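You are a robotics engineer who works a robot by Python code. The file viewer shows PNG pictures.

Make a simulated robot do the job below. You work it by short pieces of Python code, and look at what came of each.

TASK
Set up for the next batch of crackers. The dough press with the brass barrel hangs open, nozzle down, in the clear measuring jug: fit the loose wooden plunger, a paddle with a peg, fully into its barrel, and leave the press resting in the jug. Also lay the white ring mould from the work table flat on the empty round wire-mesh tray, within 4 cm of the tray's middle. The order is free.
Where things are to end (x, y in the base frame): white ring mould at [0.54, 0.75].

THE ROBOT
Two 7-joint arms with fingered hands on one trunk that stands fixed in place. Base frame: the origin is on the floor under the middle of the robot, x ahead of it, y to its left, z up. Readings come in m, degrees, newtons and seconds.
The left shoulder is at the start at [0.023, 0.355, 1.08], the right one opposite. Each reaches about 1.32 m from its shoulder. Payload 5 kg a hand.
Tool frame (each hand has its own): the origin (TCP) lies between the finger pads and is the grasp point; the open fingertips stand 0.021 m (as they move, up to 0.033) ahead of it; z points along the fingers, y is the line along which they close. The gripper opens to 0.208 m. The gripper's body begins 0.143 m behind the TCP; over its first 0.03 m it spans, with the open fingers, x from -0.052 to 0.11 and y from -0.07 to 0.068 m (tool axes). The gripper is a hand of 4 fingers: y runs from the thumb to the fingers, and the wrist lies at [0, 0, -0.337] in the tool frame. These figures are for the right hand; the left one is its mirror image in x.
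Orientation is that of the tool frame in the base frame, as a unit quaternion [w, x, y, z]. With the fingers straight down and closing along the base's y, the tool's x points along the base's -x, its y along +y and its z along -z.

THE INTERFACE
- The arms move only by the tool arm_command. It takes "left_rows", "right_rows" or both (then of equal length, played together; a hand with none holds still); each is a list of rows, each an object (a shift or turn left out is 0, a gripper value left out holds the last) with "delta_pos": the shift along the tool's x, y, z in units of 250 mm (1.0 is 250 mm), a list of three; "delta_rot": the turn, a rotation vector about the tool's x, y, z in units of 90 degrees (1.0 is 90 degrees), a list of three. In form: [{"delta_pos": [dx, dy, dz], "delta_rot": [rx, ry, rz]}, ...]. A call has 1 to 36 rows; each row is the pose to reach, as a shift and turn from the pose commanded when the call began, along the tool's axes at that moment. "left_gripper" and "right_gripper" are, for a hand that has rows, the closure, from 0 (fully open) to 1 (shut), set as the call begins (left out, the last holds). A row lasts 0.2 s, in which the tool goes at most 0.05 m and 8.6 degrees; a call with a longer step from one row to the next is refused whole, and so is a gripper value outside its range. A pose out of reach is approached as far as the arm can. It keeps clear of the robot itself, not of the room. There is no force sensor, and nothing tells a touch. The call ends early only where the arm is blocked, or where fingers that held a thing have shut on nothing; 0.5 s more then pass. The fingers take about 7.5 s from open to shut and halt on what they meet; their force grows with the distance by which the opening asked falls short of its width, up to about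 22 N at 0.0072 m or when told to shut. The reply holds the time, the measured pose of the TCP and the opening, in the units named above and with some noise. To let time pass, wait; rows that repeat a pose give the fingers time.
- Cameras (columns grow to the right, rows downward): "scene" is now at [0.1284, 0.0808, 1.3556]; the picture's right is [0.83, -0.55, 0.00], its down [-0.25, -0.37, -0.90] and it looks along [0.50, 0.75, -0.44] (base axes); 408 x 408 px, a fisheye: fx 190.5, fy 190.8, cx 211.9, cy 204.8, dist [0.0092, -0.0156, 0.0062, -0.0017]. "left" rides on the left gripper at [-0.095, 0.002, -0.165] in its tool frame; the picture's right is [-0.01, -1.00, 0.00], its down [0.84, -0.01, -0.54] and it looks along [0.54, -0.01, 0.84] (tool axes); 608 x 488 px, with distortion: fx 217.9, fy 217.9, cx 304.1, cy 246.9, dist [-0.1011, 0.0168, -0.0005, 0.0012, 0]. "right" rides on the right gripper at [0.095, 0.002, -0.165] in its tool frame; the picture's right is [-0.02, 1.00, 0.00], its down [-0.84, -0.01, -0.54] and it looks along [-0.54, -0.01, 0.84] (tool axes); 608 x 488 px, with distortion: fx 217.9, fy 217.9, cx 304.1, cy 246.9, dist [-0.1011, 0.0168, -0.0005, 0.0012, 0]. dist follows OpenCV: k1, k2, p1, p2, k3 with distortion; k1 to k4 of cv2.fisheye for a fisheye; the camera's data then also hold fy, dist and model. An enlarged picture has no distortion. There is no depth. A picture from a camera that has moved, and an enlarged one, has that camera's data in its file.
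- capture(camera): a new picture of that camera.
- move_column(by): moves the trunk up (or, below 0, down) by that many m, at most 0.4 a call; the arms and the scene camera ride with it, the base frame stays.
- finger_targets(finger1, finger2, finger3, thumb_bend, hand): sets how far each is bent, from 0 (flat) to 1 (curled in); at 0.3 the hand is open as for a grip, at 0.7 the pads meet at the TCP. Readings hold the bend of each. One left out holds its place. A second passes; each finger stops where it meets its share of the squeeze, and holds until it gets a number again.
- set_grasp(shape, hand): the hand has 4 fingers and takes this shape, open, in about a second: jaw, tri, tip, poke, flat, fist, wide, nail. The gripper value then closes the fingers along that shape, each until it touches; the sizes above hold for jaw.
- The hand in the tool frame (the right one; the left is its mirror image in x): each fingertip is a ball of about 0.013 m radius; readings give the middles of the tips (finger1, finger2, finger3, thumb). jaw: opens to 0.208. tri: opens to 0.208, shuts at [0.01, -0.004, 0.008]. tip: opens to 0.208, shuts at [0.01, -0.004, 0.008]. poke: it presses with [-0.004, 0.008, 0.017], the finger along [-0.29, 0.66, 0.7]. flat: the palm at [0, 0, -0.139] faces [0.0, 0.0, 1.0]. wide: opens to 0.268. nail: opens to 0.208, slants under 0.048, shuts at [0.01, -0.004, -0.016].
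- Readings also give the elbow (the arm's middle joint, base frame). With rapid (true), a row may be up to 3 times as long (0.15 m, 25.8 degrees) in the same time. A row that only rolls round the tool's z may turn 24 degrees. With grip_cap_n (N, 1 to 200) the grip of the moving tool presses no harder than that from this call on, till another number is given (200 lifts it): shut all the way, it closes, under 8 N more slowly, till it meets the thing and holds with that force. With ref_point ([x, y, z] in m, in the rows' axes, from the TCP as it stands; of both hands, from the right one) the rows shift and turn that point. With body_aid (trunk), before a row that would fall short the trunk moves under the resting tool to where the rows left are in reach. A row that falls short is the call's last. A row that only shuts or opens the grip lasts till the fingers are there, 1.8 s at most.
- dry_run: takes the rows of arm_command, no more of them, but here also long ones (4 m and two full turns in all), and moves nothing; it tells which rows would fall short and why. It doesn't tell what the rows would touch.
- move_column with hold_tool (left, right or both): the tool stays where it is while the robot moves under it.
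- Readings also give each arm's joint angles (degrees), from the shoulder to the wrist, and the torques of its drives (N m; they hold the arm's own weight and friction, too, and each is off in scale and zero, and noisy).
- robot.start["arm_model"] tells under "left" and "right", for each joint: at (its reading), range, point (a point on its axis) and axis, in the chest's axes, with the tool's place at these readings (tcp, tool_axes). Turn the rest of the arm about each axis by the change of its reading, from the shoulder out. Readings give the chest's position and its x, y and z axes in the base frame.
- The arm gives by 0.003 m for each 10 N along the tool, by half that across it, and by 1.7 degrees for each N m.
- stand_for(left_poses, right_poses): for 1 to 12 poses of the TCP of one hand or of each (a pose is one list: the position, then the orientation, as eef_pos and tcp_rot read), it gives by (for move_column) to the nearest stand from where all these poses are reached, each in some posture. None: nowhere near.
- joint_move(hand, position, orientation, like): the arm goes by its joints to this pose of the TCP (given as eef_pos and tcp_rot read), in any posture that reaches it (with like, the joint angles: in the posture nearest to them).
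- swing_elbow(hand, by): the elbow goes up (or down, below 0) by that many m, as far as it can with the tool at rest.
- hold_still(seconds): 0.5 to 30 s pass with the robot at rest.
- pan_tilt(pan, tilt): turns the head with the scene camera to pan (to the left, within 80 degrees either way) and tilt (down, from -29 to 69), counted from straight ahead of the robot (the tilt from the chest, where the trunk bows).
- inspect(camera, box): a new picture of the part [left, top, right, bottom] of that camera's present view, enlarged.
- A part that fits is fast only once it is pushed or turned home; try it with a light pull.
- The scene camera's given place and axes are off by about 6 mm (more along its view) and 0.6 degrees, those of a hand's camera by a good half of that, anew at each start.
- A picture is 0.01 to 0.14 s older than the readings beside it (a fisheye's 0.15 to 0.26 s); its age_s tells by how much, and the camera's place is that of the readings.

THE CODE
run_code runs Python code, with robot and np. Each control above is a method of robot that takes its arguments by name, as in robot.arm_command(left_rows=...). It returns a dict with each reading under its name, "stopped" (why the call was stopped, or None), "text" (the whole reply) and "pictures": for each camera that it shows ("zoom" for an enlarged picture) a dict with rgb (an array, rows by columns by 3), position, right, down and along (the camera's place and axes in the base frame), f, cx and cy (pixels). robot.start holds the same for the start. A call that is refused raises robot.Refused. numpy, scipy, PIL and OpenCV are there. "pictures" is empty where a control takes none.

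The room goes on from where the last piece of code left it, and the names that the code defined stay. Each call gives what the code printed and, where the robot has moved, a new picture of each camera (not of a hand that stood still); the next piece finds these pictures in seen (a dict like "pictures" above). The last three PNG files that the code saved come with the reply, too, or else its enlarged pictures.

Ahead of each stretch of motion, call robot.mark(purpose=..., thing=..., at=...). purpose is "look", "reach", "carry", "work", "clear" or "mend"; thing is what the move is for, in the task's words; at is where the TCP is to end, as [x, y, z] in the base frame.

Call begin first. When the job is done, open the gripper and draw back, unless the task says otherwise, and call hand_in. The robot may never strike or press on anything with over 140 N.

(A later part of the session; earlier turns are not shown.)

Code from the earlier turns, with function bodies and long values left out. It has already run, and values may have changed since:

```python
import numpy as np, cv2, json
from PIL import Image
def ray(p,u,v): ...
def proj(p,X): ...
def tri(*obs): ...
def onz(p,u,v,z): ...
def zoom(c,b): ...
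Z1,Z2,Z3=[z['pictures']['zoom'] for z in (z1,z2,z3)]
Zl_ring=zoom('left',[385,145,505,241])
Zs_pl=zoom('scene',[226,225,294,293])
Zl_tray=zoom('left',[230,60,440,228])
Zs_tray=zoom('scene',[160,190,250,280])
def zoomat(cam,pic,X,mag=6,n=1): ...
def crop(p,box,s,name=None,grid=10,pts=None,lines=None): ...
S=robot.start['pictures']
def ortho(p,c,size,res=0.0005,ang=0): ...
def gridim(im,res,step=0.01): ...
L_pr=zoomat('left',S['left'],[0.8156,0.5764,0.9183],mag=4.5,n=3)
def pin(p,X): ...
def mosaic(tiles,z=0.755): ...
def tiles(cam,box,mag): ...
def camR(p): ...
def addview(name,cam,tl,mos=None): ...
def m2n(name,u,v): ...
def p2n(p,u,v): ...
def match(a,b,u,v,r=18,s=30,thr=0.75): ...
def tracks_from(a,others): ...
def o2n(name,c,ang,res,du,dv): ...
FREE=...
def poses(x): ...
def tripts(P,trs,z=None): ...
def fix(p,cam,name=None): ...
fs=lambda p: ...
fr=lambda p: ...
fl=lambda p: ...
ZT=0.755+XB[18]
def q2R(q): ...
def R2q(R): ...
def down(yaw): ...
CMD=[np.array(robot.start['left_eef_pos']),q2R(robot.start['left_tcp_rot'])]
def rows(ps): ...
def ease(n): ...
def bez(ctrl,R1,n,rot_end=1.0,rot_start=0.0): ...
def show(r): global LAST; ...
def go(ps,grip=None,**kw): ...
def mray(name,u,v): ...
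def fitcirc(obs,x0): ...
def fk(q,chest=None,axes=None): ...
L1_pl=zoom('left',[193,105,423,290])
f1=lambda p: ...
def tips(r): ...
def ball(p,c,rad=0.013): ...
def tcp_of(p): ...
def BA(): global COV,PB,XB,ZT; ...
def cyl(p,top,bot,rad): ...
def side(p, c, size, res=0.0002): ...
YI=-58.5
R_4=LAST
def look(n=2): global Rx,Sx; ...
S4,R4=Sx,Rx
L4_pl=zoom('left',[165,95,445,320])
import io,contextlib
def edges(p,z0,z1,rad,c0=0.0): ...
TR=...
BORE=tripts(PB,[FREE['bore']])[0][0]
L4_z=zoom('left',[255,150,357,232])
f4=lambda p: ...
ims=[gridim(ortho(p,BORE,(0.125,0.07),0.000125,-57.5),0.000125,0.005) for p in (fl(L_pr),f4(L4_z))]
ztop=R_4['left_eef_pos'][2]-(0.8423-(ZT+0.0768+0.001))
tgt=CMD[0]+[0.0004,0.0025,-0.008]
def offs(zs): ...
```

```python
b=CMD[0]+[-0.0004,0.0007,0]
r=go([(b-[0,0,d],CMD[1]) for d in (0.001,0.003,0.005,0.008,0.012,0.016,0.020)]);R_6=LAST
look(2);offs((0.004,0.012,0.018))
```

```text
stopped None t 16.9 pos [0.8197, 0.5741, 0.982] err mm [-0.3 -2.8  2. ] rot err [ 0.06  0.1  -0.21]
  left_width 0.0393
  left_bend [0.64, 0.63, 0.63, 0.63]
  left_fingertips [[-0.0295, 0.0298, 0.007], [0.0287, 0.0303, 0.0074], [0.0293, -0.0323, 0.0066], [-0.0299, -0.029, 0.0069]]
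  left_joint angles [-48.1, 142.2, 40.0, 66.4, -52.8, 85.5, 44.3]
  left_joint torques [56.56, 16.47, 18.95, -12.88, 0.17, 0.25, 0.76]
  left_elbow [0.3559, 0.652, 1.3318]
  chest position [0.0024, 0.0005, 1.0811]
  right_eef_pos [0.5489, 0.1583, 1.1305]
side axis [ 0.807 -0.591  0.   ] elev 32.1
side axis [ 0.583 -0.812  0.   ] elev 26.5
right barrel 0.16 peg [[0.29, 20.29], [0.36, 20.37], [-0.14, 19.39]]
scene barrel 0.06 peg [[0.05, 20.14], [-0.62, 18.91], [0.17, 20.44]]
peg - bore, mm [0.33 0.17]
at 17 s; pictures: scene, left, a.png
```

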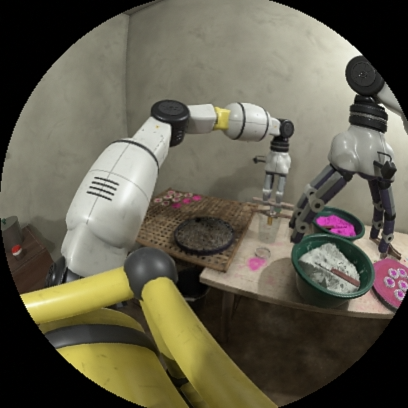

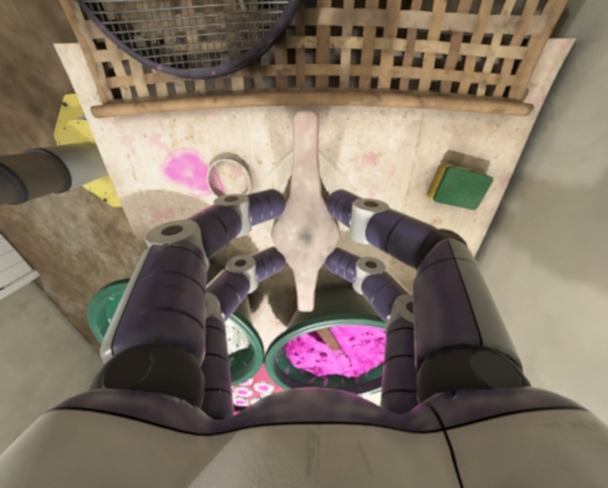

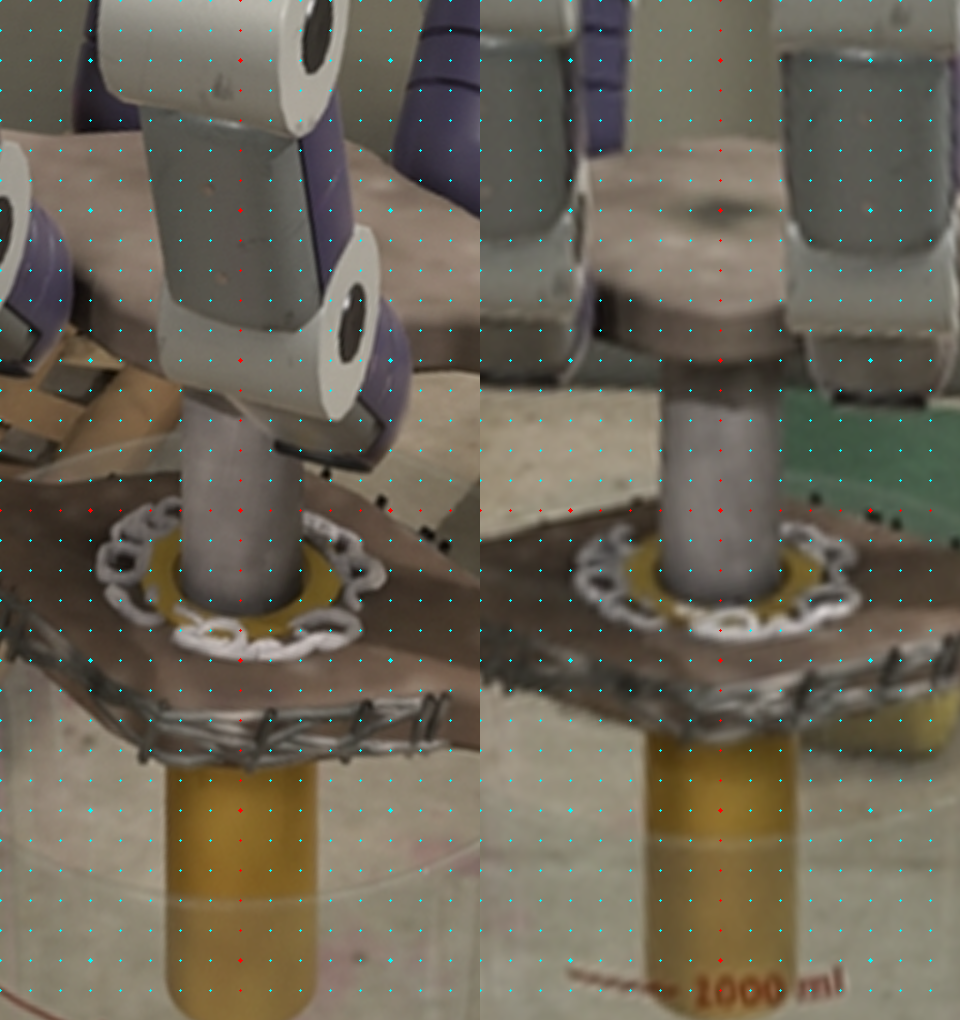

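```python
b=CMD[0].copy()
r=go([(b-[0,0,d],CMD[1]) for d in (0.004,0.010,0.017,0.024,0.031,0.037,0.042,0.045)]);R_7=LAST
def look2(n=2):
    global Sx,Rx
    Sx=fix(zoomat('scene',S['scene'],BORE+[0,0,-0.01],mag=6,n=n),'scene');Rx=fix(zoomat('right',S['right'],BORE+[0,0,-0.01],mag=6.5,n=n),'right')
    with contextlib.redirect_stdout(io.StringIO()): ims=[gridim(side(p,BORE-[0,0,0.02],(0.24,0.13),0.0002),0.0002,0.01) for p in (Rx,Sx)]
    Image.fromarray(np.vstack(ims)).save('a.png')
look2();S7,R7=Sx,Rx
```

```text
stopped None t 19.0 pos [0.8199, 0.575, 0.9366] err mm [-0.1 -1.9  1.6] rot err [ 0.06  0.1  -0.21]
  left_width 0.0393
  left_bend [0.64, 0.63, 0.63, 0.63]
  left_fingertips [[-0.0295, 0.0298, 0.007], [0.0287, 0.0303, 0.0074], [0.0293, -0.0323, 0.0066], [-0.0299, -0.029, 0.0069]]
  left_joint angles [-50.0, 140.9, 39.6, 69.0, -54.0, 82.0, 45.4]
  left_joint torques [57.39, 15.8, 19.71, -11.75, 0.02, 0.14, 0.82]
  left_elbow [0.3566, 0.657, 1.3181]
  chest position [0.0035, 0.0005, 1.0807]
  right_eef_pos [0.5488, 0.1583, 1.1306]
at 19 s; pictures: scene, left, a.png
```

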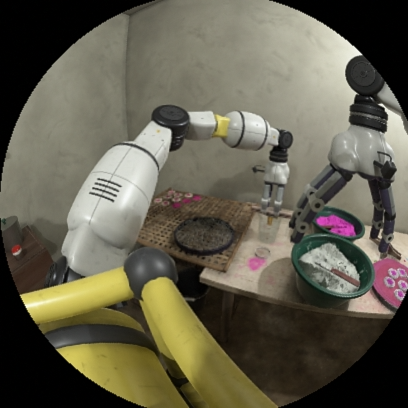

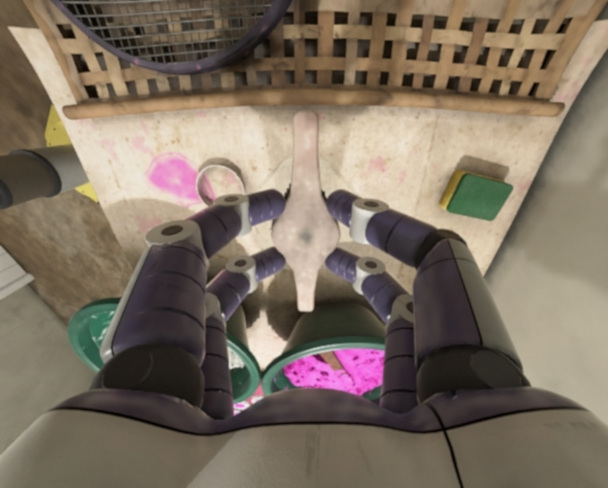

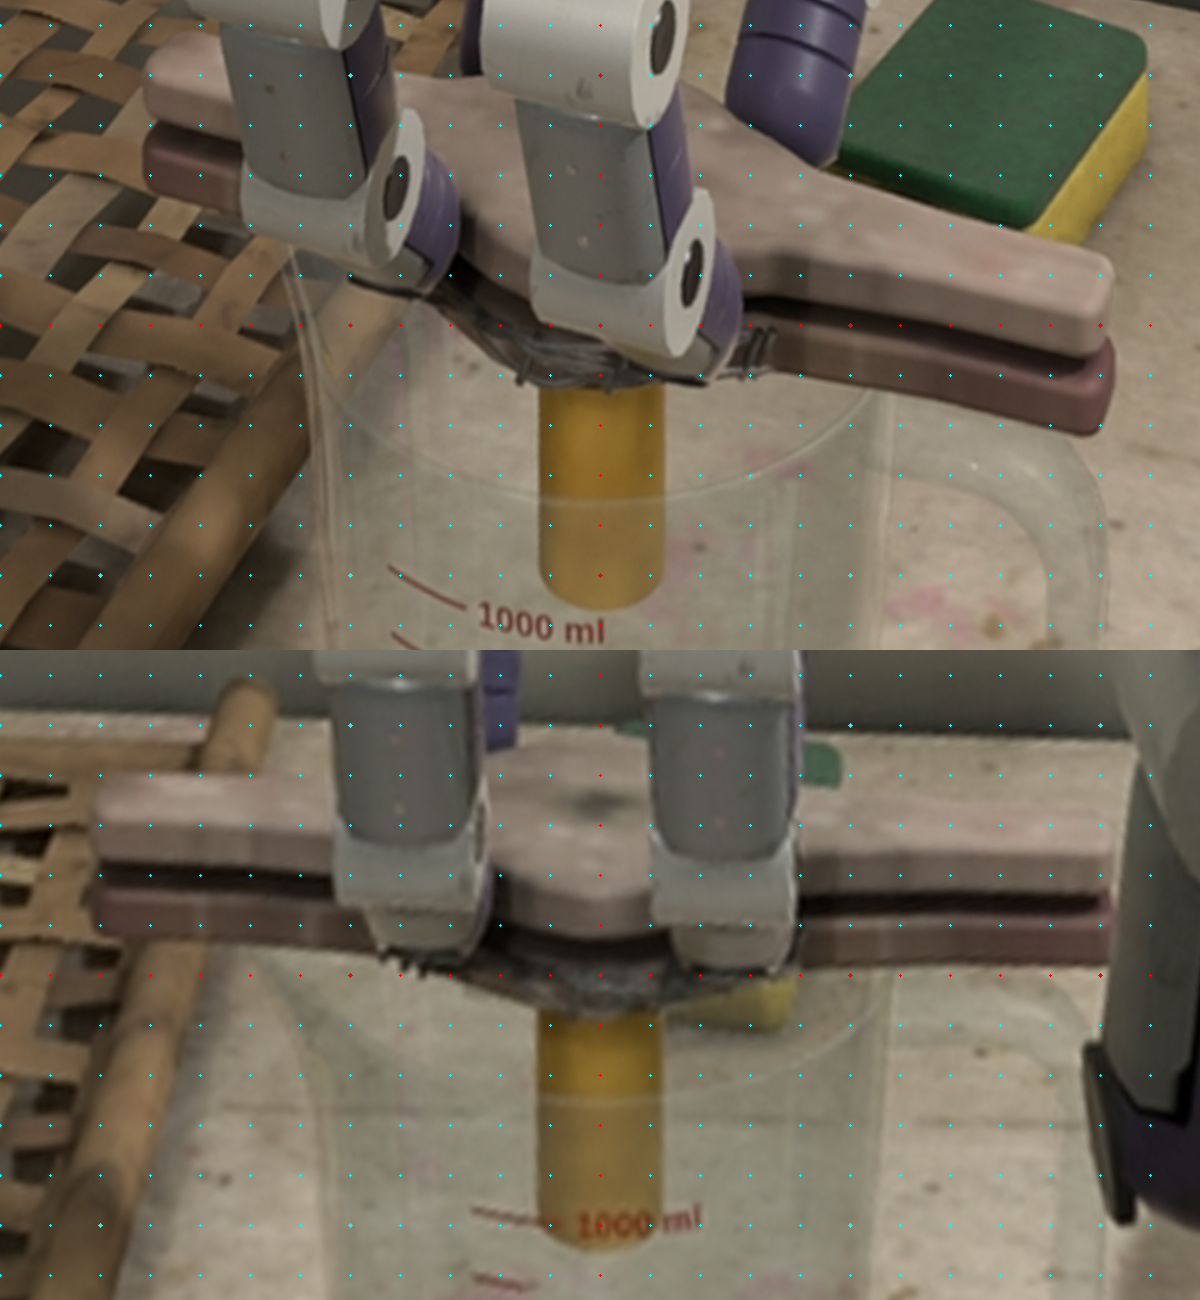

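```python
b=CMD[0].copy()
r=go([(b-[0,0,d],CMD[1]) for d in (0.002,0.004,0.006,0.008,0.0095)]);R_8=LAST
look2();S8,R8=Sx,Rx
def force(r,r0):
    p,R,pts,ax=fk(r['left_joint angles']);J=np.cross(ax,p-pts);dt=np.array(r['left_joint torques'])-r0['left_joint torques']
    print('dtau',dt.round(1),'Jz',J[:,2].round(2),'upward force on hand ~',round(-(J[:,2]@dt)/(J[:,2]@J[:,2]),1))
force(R_8,R_7)
```

```text
stopped None t 20.5 pos [0.82, 0.5748, 0.9323] err mm [ 0.  -2.1  6.8] rot err [ 0.2  -0.11 -0.11]
  left_width 0.0392
  left_bend [0.64, 0.63, 0.63, 0.63]
  left_fingertips [[-0.0295, 0.0298, 0.007], [0.0287, 0.0303, 0.0074], [0.0293, -0.0323, 0.0066], [-0.0299, -0.029, 0.0069]]
  left_joint angles [-50.1, 140.9, 39.4, 69.5, -54.2, 81.4, 45.7]
  left_joint torques [46.67, 16.02, 15.77, -7.98, 0.95, -0.01, 0.8]
  left_elbow [0.3566, 0.657, 1.3181]
  chest position [0.003, 0.0003, 1.0808]
  right_eef_pos [0.5483, 0.1581, 1.1307]
dtau [-10.7   0.2  -3.9   3.8   0.9  -0.2  -0. ] Jz [ 0.8   0.14  0.37 -0.28 -0.    0.   -0.  ] upward force on hand ~ 12.7
at 20 s; pictures: scene, left, a.png
```

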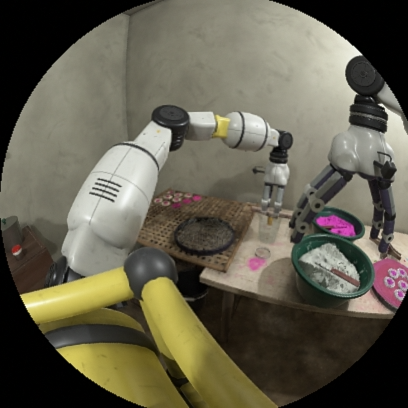

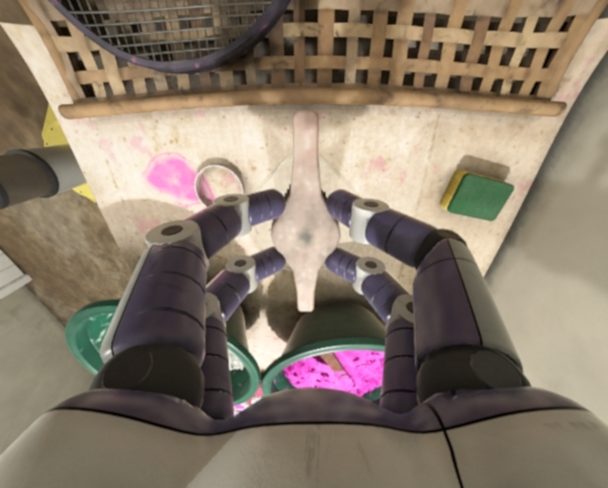

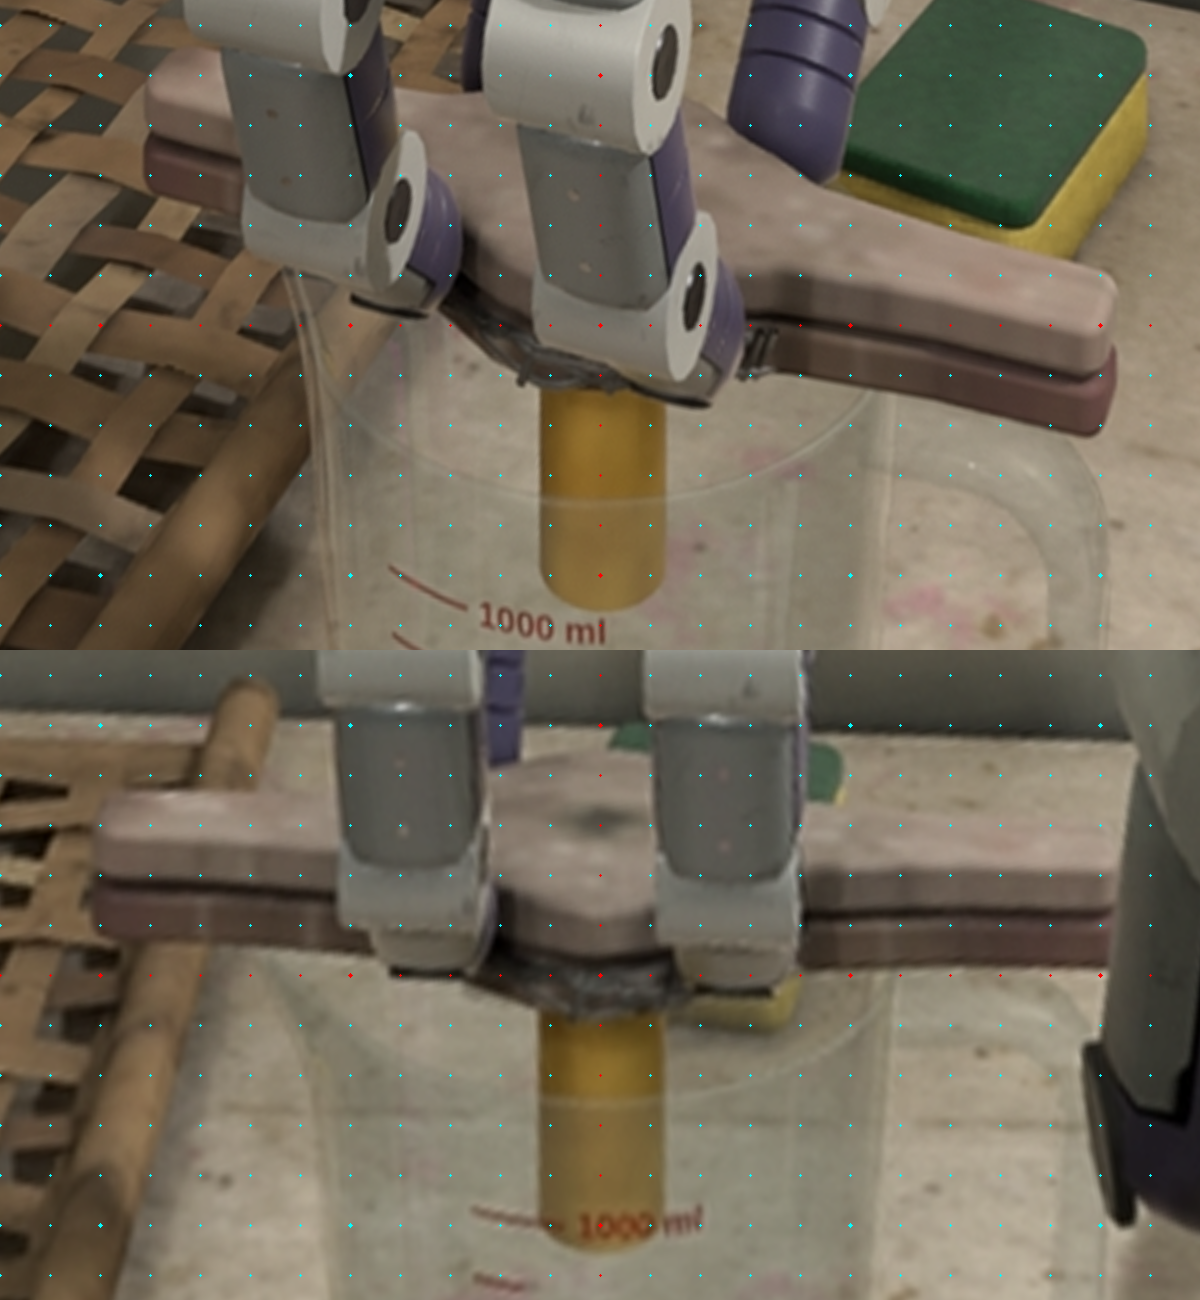

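```python
robot.mark(purpose='work',thing='wooden plunger, light pull to check the fit',at=[0.82,0.575,0.937])
HOME=CMD[0].copy()
r=go([(HOME+[0,0,d],CMD[1]) for d in (0.003,0.006,0.0085,0.0105)]);R_9=LAST
look2();S9,R9=Sx,Rx;force(R_9,R_7)
```

```text
stopped None t 21.8 pos [0.8205, 0.5738, 0.9354] err mm [ 0.5 -3.1 -0.6] rot err [ 0.11  0.2  -0.21]
  left_width 0.0389
  left_bend [0.64, 0.63, 0.63, 0.63]
  left_fingertips [[-0.0295, 0.0298, 0.007], [0.0287, 0.0303, 0.0074], [0.0293, -0.0323, 0.0066], [-0.0304, -0.0295, 0.0085]]
  left_joint angles [-49.8, 141.0, 39.3, 69.2, -53.8, 81.8, 45.5]
  left_joint torques [56.01, 16.97, 19.33, -12.08, 0.25, 0.42, 0.75]
  left_elbow [0.3591, 0.6592, 1.3211]
  chest position [0.0036, 0.0006, 1.0807]
  right_eef_pos [0.5488, 0.1586, 1.1305]
dtau [-1.4  1.2 -0.4 -0.3  0.2  0.3 -0.1] Jz [ 0.8   0.14  0.37 -0.28 -0.    0.    0.  ] upward force on hand ~ 1.1
at 22 s; pictures: scene, left, a.png
```

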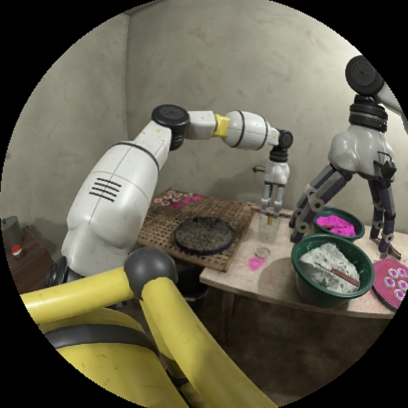

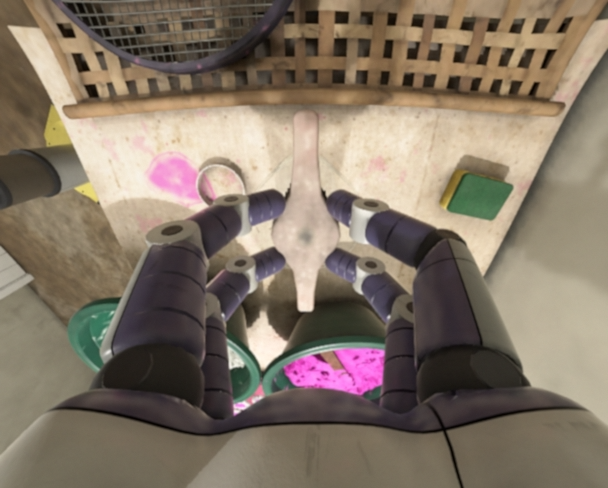

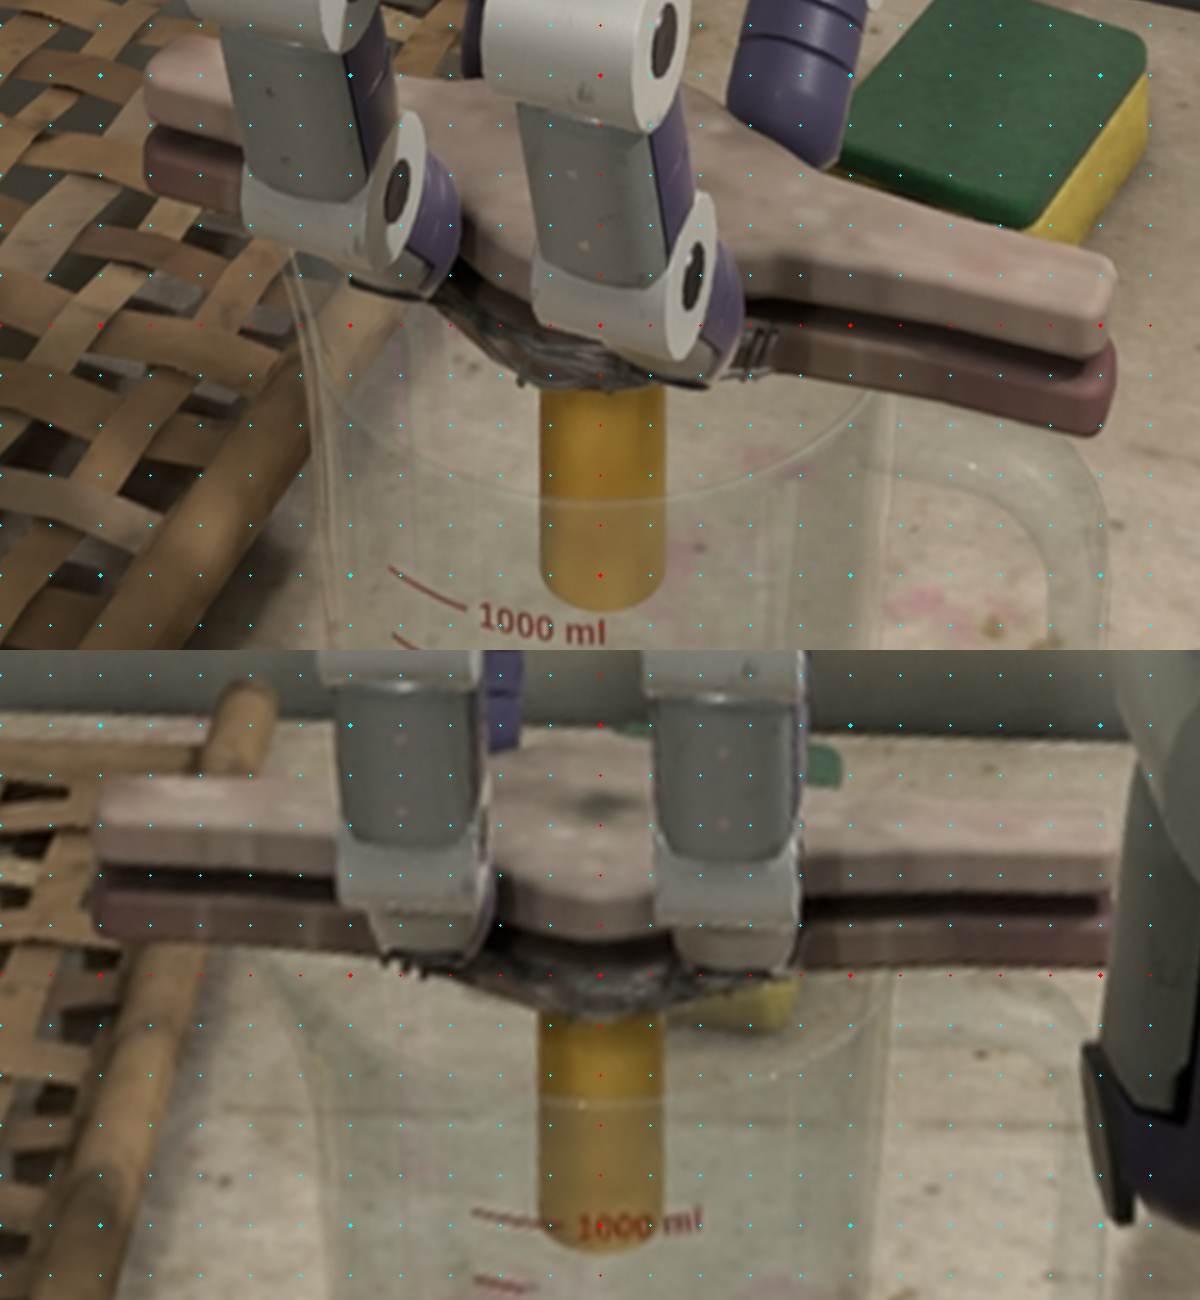

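```python
robot.mark(purpose='work',thing='wooden plunger, press home in the barrel',at=[0.82,0.575,0.931])
r=go([(HOME+[0,0,d],CMD[1]) for d in (0.007,0.004,0.001,-0.002,-0.0045,-0.0065)]);R_10=LAST
look2();S10,R10=Sx,Rx;force(R_10,R_7)
```

```text
stopped None t 23.4 pos [0.8204, 0.5743, 0.9327] err mm [ 0.4 -2.6 13.7] rot err [ 0.14 -0.21 -0.21]
  left_width 0.0392
  left_bend [0.64, 0.63, 0.63, 0.63]
  left_fingertips [[-0.0295, 0.0298, 0.007], [0.0284, 0.0306, 0.0065], [0.0293, -0.0323, 0.0066], [-0.0296, -0.0287, 0.007]]
  left_joint angles [-50.1, 141.0, 39.0, 69.4, -53.8, 81.1, 45.5]
  left_joint torques [36.06, 13.62, 10.9, -4.75, 0.3, -0.56, 0.76]
  left_elbow [0.3591, 0.6612, 1.32]
  chest position [0.0021, -0.0021, 1.0804]
  right_eef_pos [0.5482, 0.1573, 1.1299]
dtau [-21.3  -2.2  -8.8   7.    0.3  -0.7  -0.1] Jz [ 0.8   0.14  0.37 -0.28 -0.    0.   -0.  ] upward force on hand ~ 25.9
at 23 s; pictures: scene, left, a.png
```

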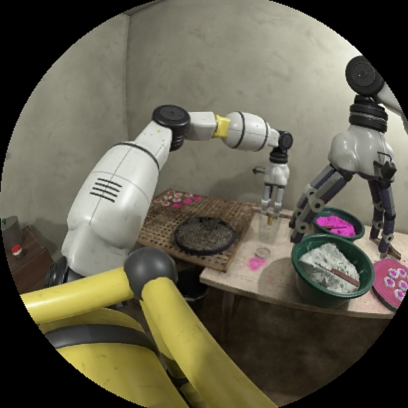

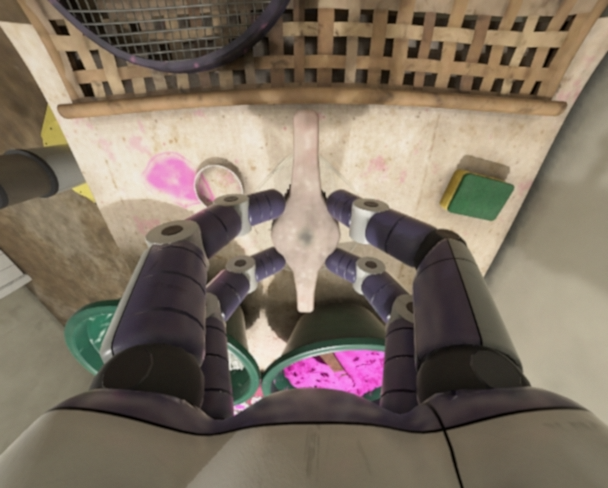

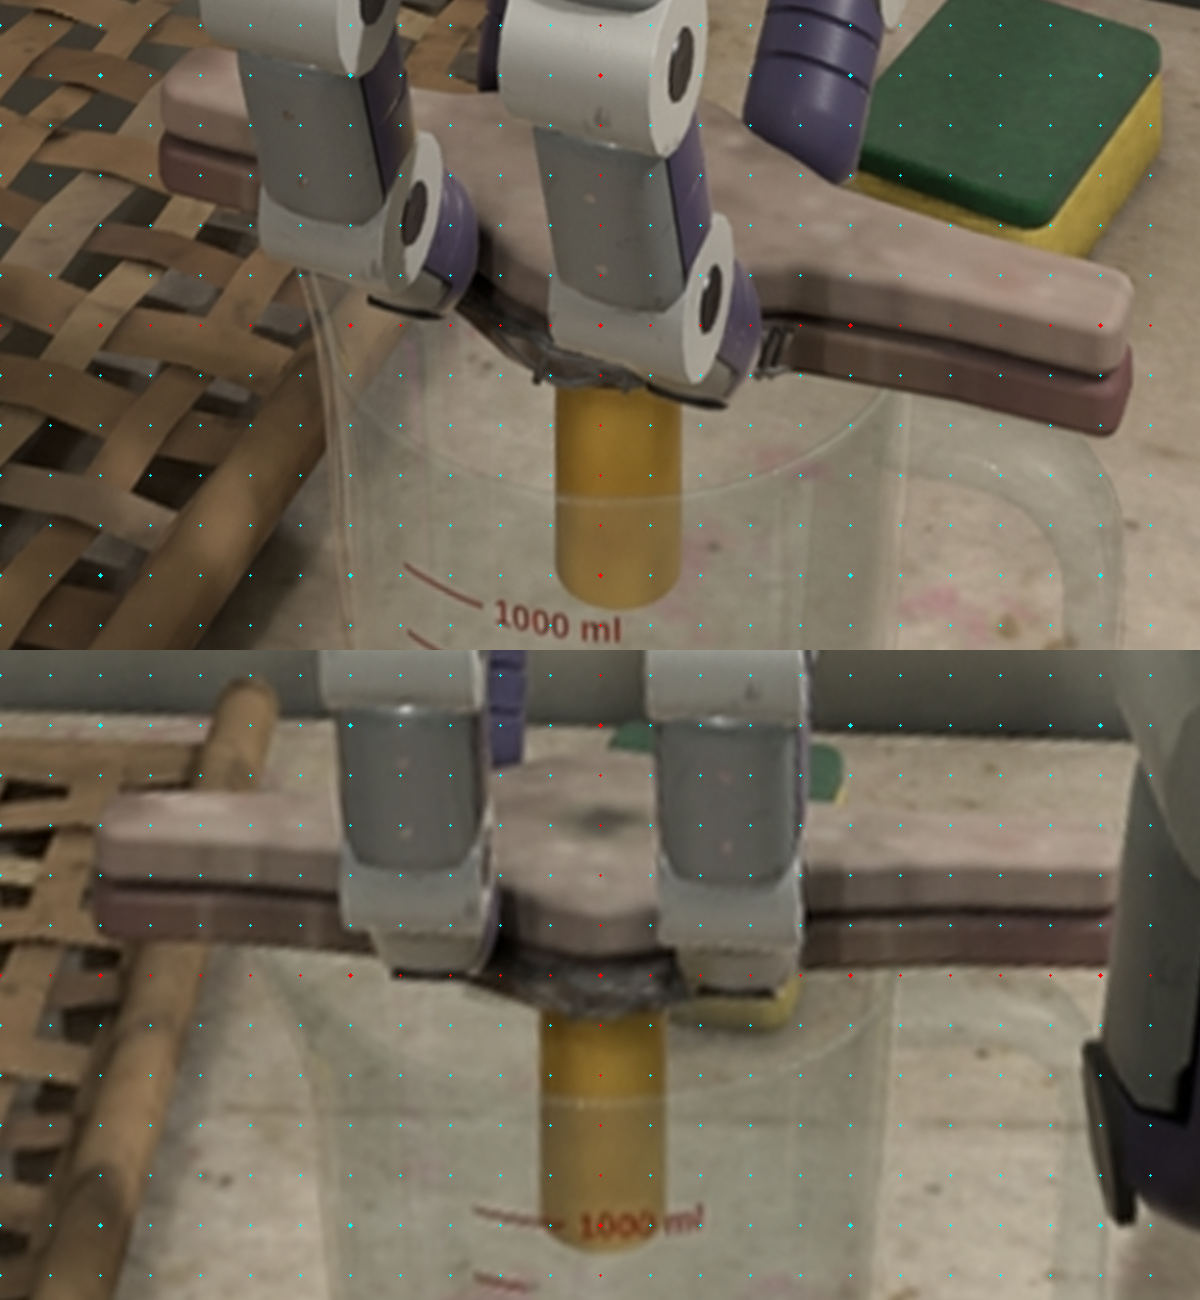

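```python
robot.mark(purpose='work',thing='wooden plunger, light pull to check the fit',at=[0.82,0.575,0.935])
r=go([(HOME+[0,0,d],CMD[1]) for d in (-0.002,0.003,0.007,0.0098)]);R_11=LAST
look2();S11,R11=Sx,Rx;force(R_11,R_7)
```

```text
stopped None t 24.7 pos [0.8191, 0.5764, 0.936] err mm [-0.9 -0.5  0.7] rot err [-0.1   0.06 -0.21]
  left_width 0.0383
  left_bend [0.64, 0.63, 0.63, 0.63]
  left_fingertips [[-0.0295, 0.0299, 0.0079], [0.0291, 0.0315, 0.0077], [0.0293, -0.0323, 0.0066], [-0.0294, -0.029, 0.0084]]
  left_joint angles [-49.9, 140.8, 39.7, 69.3, -54.2, 82.0, 45.6]
  left_joint torques [55.89, 17.01, 19.2, -12.21, 0.25, 0.34, 0.68]
  left_elbow [0.3534, 0.658, 1.3183]
  chest position [0.0023, 0.0005, 1.081]
  right_eef_pos [0.5492, 0.1578, 1.1298]
dtau [-1.5  1.2 -0.5 -0.5  0.2  0.2 -0.1] Jz [ 0.8   0.14  0.37 -0.28 -0.    0.   -0.  ] upward force on hand ~ 1.3
at 25 s; pictures: scene, left, a.png
```

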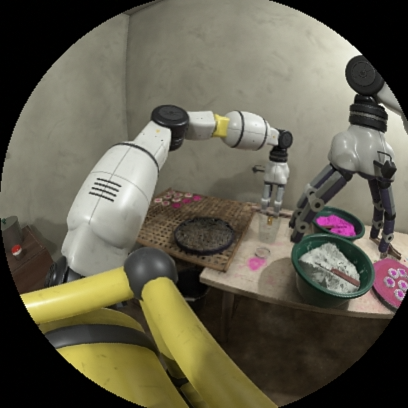

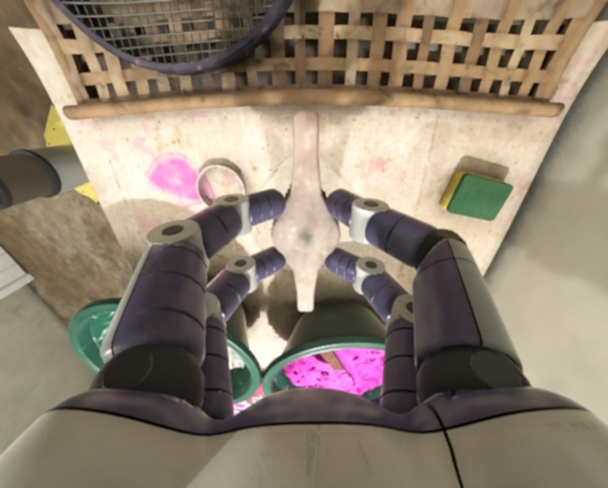

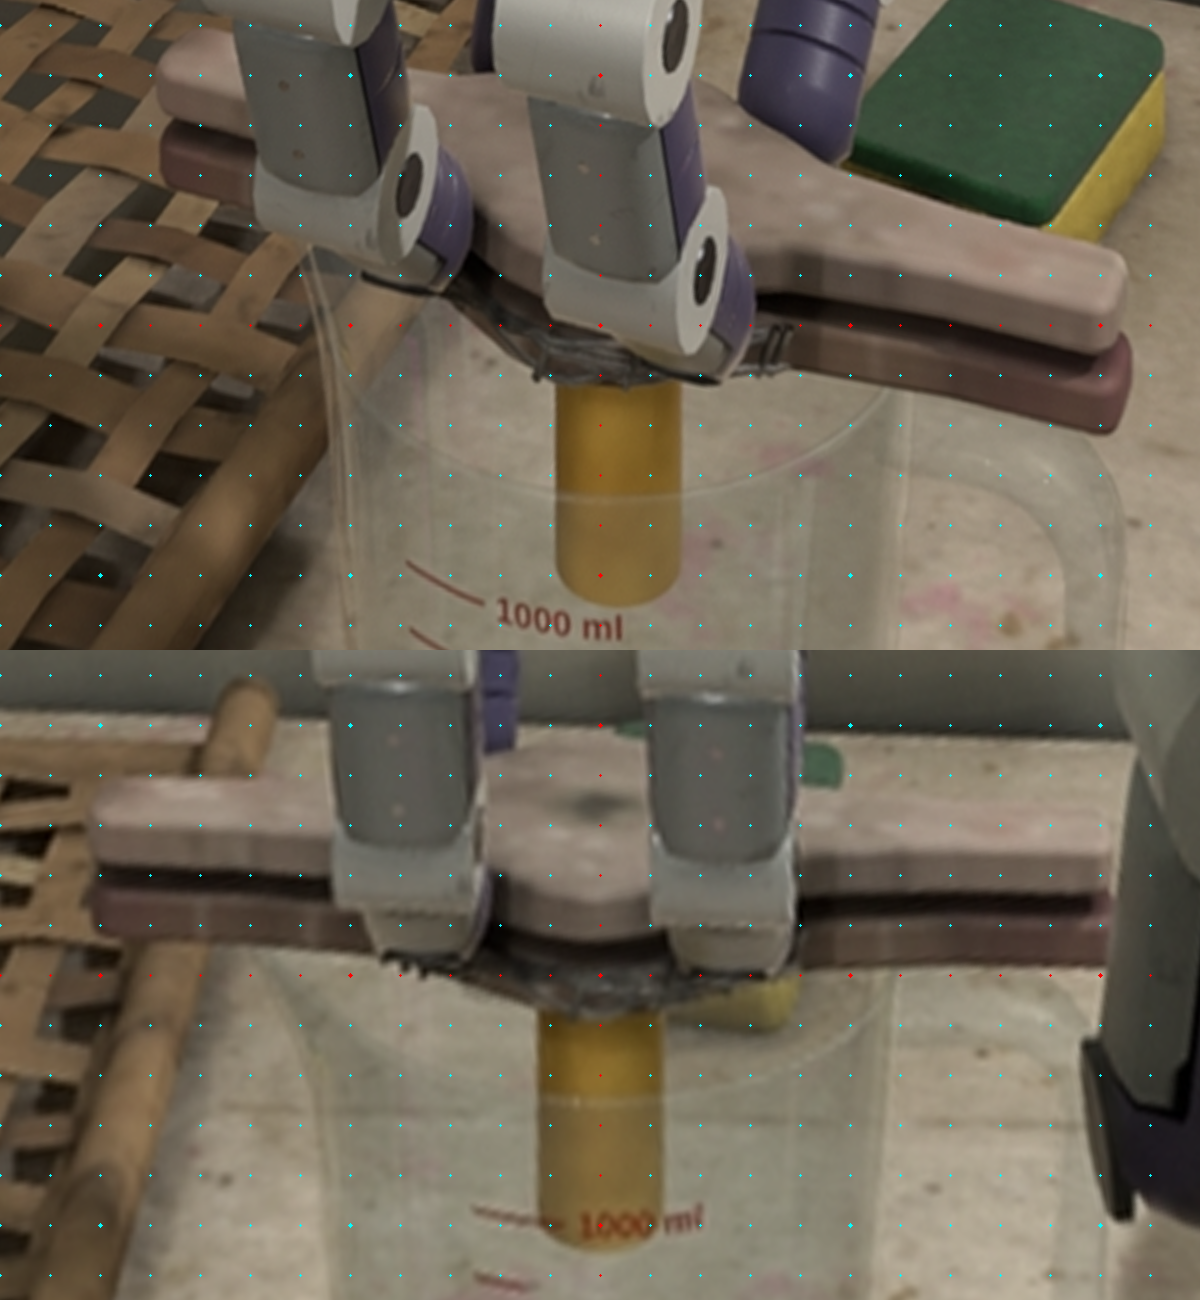

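```python
robot.mark(purpose='work',thing='wooden plunger, lift clear to press it home again',at=[0.82,0.575,1.005])
b=CMD[0]+[0.0003,-0.0005,0]
r=go([(b+[0,0,0.071*s],CMD[1]) for s in ease(9)]);R_12=LAST
look(2);offs((0.012,0.02,0.028,0.036))
```

```text
stopped None t 26.8 pos [0.8202, 0.5744, 1.0079] err mm [-0.1 -2.   1.6] rot err [-0.1   0.06 -0.21]
  left_width 0.0383
  left_bend [0.64, 0.63, 0.63, 0.63]
  left_fingertips [[-0.0295, 0.0299, 0.0079], [0.0291, 0.0315, 0.0077], [0.0293, -0.0323, 0.0066], [-0.0294, -0.029, 0.0084]]
  left_joint angles [-47.4, 142.8, 40.9, 64.5, -52.5, 87.9, 43.7]
  left_joint torques [56.06, 16.89, 18.16, -12.78, -0.05, 0.33, 0.77]
  left_elbow [0.355, 0.6424, 1.3435]
  chest position [0.0021, 0.0004, 1.0809]
  right_eef_pos [0.5491, 0.1576, 1.1297]
side axis [ 0.81  -0.586  0.   ] elev 32.2
side axis [ 0.583 -0.813  0.   ] elev 26.4
right barrel 0.43 peg [[0.15, 20.87], [1.24, 19.51], [1.1, 18.56], [-0.58, 21.56]]
scene barrel -0.1 peg [[0.93, 20.47], [0.86, 20.52], [0.89, 20.43], [1.02, 20.2]]
peg - bore, mm [nan nan]
at 27 s; pictures: scene, left, a.png
```

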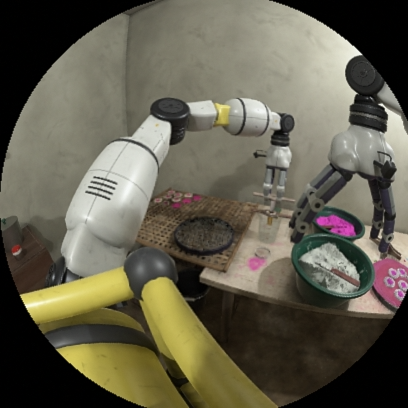

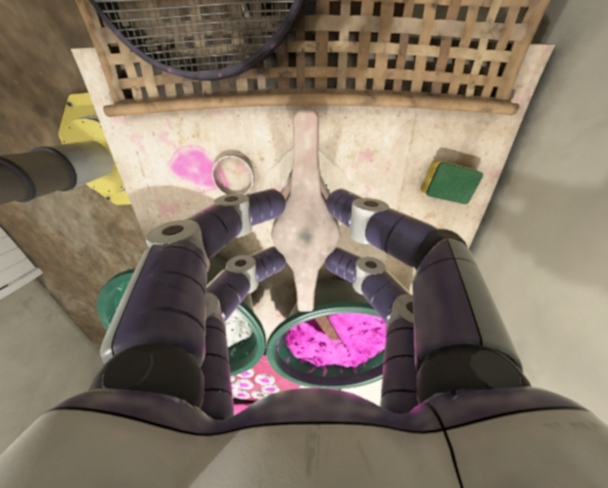

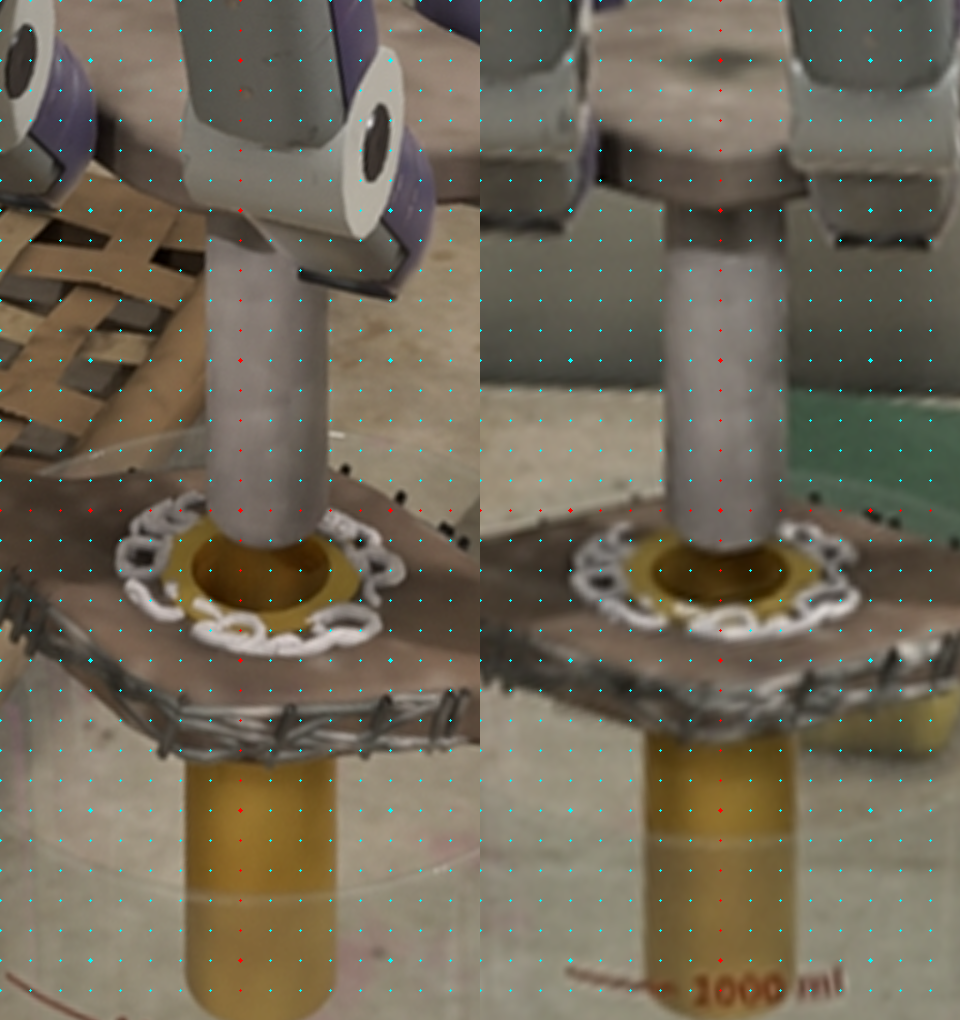

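```python
robot.mark(purpose='work',thing='wooden plunger, press home in the barrel',at=[0.82,0.575,0.932])
print(CMD[0]-HOME)
ds=(0.079,0.076,0.073,0.070,0.066,0.060,0.052,0.043,0.034,0.025,0.018,0.012,0.008,0.004,0.0,-0.003,-0.006,-0.008)
r=go([(HOME+[-0.0003*(d>0.05),0,d],CMD[1]) for d in ds]);R_13=LAST
look2();S13,R13=Sx,Rx;force(R_13,R_7)
```

```text
[ 0.0003 -0.0005  0.0808]
stopped None t 30.5 pos [0.8195, 0.574, 0.9319] err mm [-0.5 -2.9 14.4] rot err [ 0.14 -0.21 -0.37]
  left_width 0.0393
  left_bend [0.64, 0.63, 0.63, 0.63]
  left_fingertips [[-0.0291, 0.0284, 0.0062], [0.0294, 0.0313, 0.0078], [0.0293, -0.0323, 0.0066], [-0.0304, -0.0295, 0.0071]]
  left_joint angles [-50.1, 140.7, 39.6, 69.7, -54.3, 81.2, 45.7]
  left_joint torques [36.56, 13.19, 11.3, -4.85, 0.52, -0.49, 0.94]
  left_elbow [0.3595, 0.657, 1.3148]
  chest position [0.0028, -0.0004, 1.0807]
  right_eef_pos [0.5477, 0.1566, 1.13]
dtau [-20.8  -2.6  -8.4   6.9   0.5  -0.6   0.1] Jz [ 0.8   0.14  0.37 -0.28 -0.   -0.   -0.  ] upward force on hand ~ 25.3
at 31 s; pictures: scene, left, a.png
```

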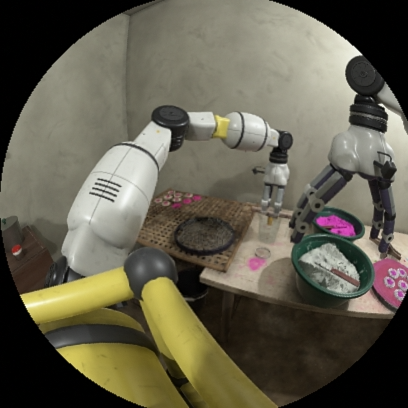

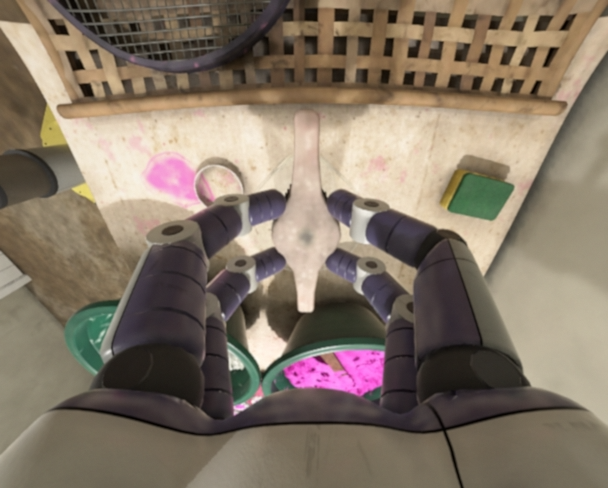

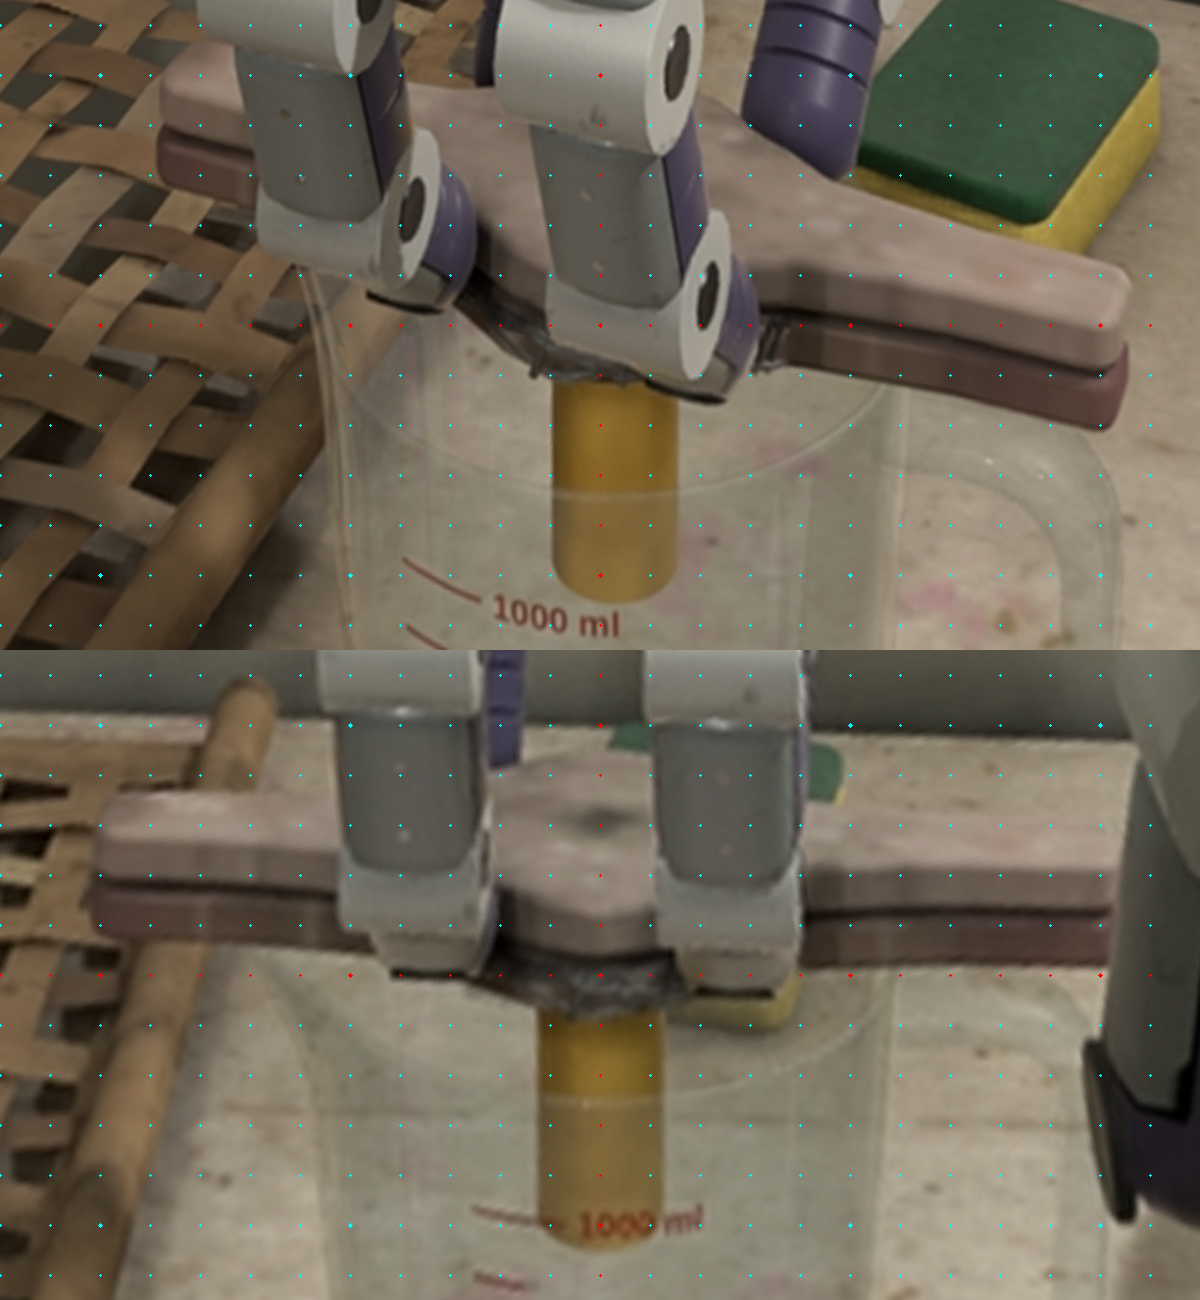

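```python
robot.mark(purpose='clear',thing='wooden plunger',at=[0.82,0.575,0.98])
r=go([(HOME+[0,0,d],CMD[1]) for d in (-0.002,0.003)]);force(LAST,R_7)
r=go([(HOME+[0,0,d],CMD[1]) for d in (0.004,0.005,0.006,0.007,0.009)],0.645);R_14=LAST
look2();S14,R14=Sx,Rx
L14=zoom('left',[165,135,285,231])
RING=np.array([0.7085,0.4985,ZT+0.015])
ims=[gridim(ortho(p,RING,(0.1,0.1),0.00025,0),0.00025) for p in (fr(Z2),fl(Zl_ring),f4(L4_pl))]+[gridim(ortho(p,RING,(0.1,0.1),0.00025,0),0.00025) for p in (fs(Zs_pl),f1(L1_pl),fix(L14,'left'))]
Image.fromarray(np.vstack([np.hstack(ims[:3]),np.hstack(ims[3:])])).save('b.png')
ims=[gridim(ortho(p,[0.542,0.751,0.808],(0.36,0.36),0.0006,0),0.0006,0.02) for p in (fs(Zs_tray),fl(Zl_tray))]
Image.fromarray(np.hstack(ims)).save('c.png')
```

```text
stopped None t 31.2 pos [0.8199, 0.5752, 0.9326] err mm [-0.1 -1.7  4.1] rot err [ 0.16  0.04 -0.21]
  left_width 0.0393
  left_bend [0.64, 0.63, 0.63, 0.63]
  left_fingertips [[-0.0291, 0.0284, 0.0062], [0.0294, 0.0313, 0.0078], [0.0293, -0.0323, 0.0066], [-0.0302, -0.0294, 0.0071]]
  left_joint angles [-50.0, 140.9, 39.4, 69.5, -54.0, 81.5, 45.6]
  left_joint torques [51.94, 15.4, 17.21, -11.04, 0.13, 0.31, 0.72]
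  left_elbow [0.3585, 0.6597, 1.3183]
  chest position [0.0038, 0.0003, 1.0798]
  right_eef_pos [0.5477, 0.1574, 1.1302]
dtau [-5.5 -0.4 -2.5  0.7  0.1  0.2 -0.1] Jz [ 0.8   0.14  0.37 -0.28 -0.    0.    0.  ] upward force on hand ~ 6.4
stopped None t 33.3 pos [0.8199, 0.5735, 0.937] err mm [-0.1 -3.4  2.5] rot err [ 0.16  0.04 -0.21]
  left_width 0.0741
  left_bend [0.56, 0.56, 0.56, 0.56]
  left_fingertips [[-0.0293, 0.0498, 0.0081], [0.029, 0.05, 0.0077], [0.0286, -0.0509, 0.0094], [-0.0291, -0.05, 0.0094]]
  left_joint angles [-49.8, 141.0, 39.4, 69.3, -53.9, 81.8, 45.5]
  left_joint torques [55.8, 16.82, 19.05, -12.13, -0.07, 0.25, 0.82]
  left_elbow [0.3554, 0.6588, 1.3209]
  chest position [0.0037, 0.0004, 1.08]
  right_eef_pos [0.5476, 0.1576, 1.1304]
at 33 s; pictures: scene, left, a.png, b.png, c.png
```

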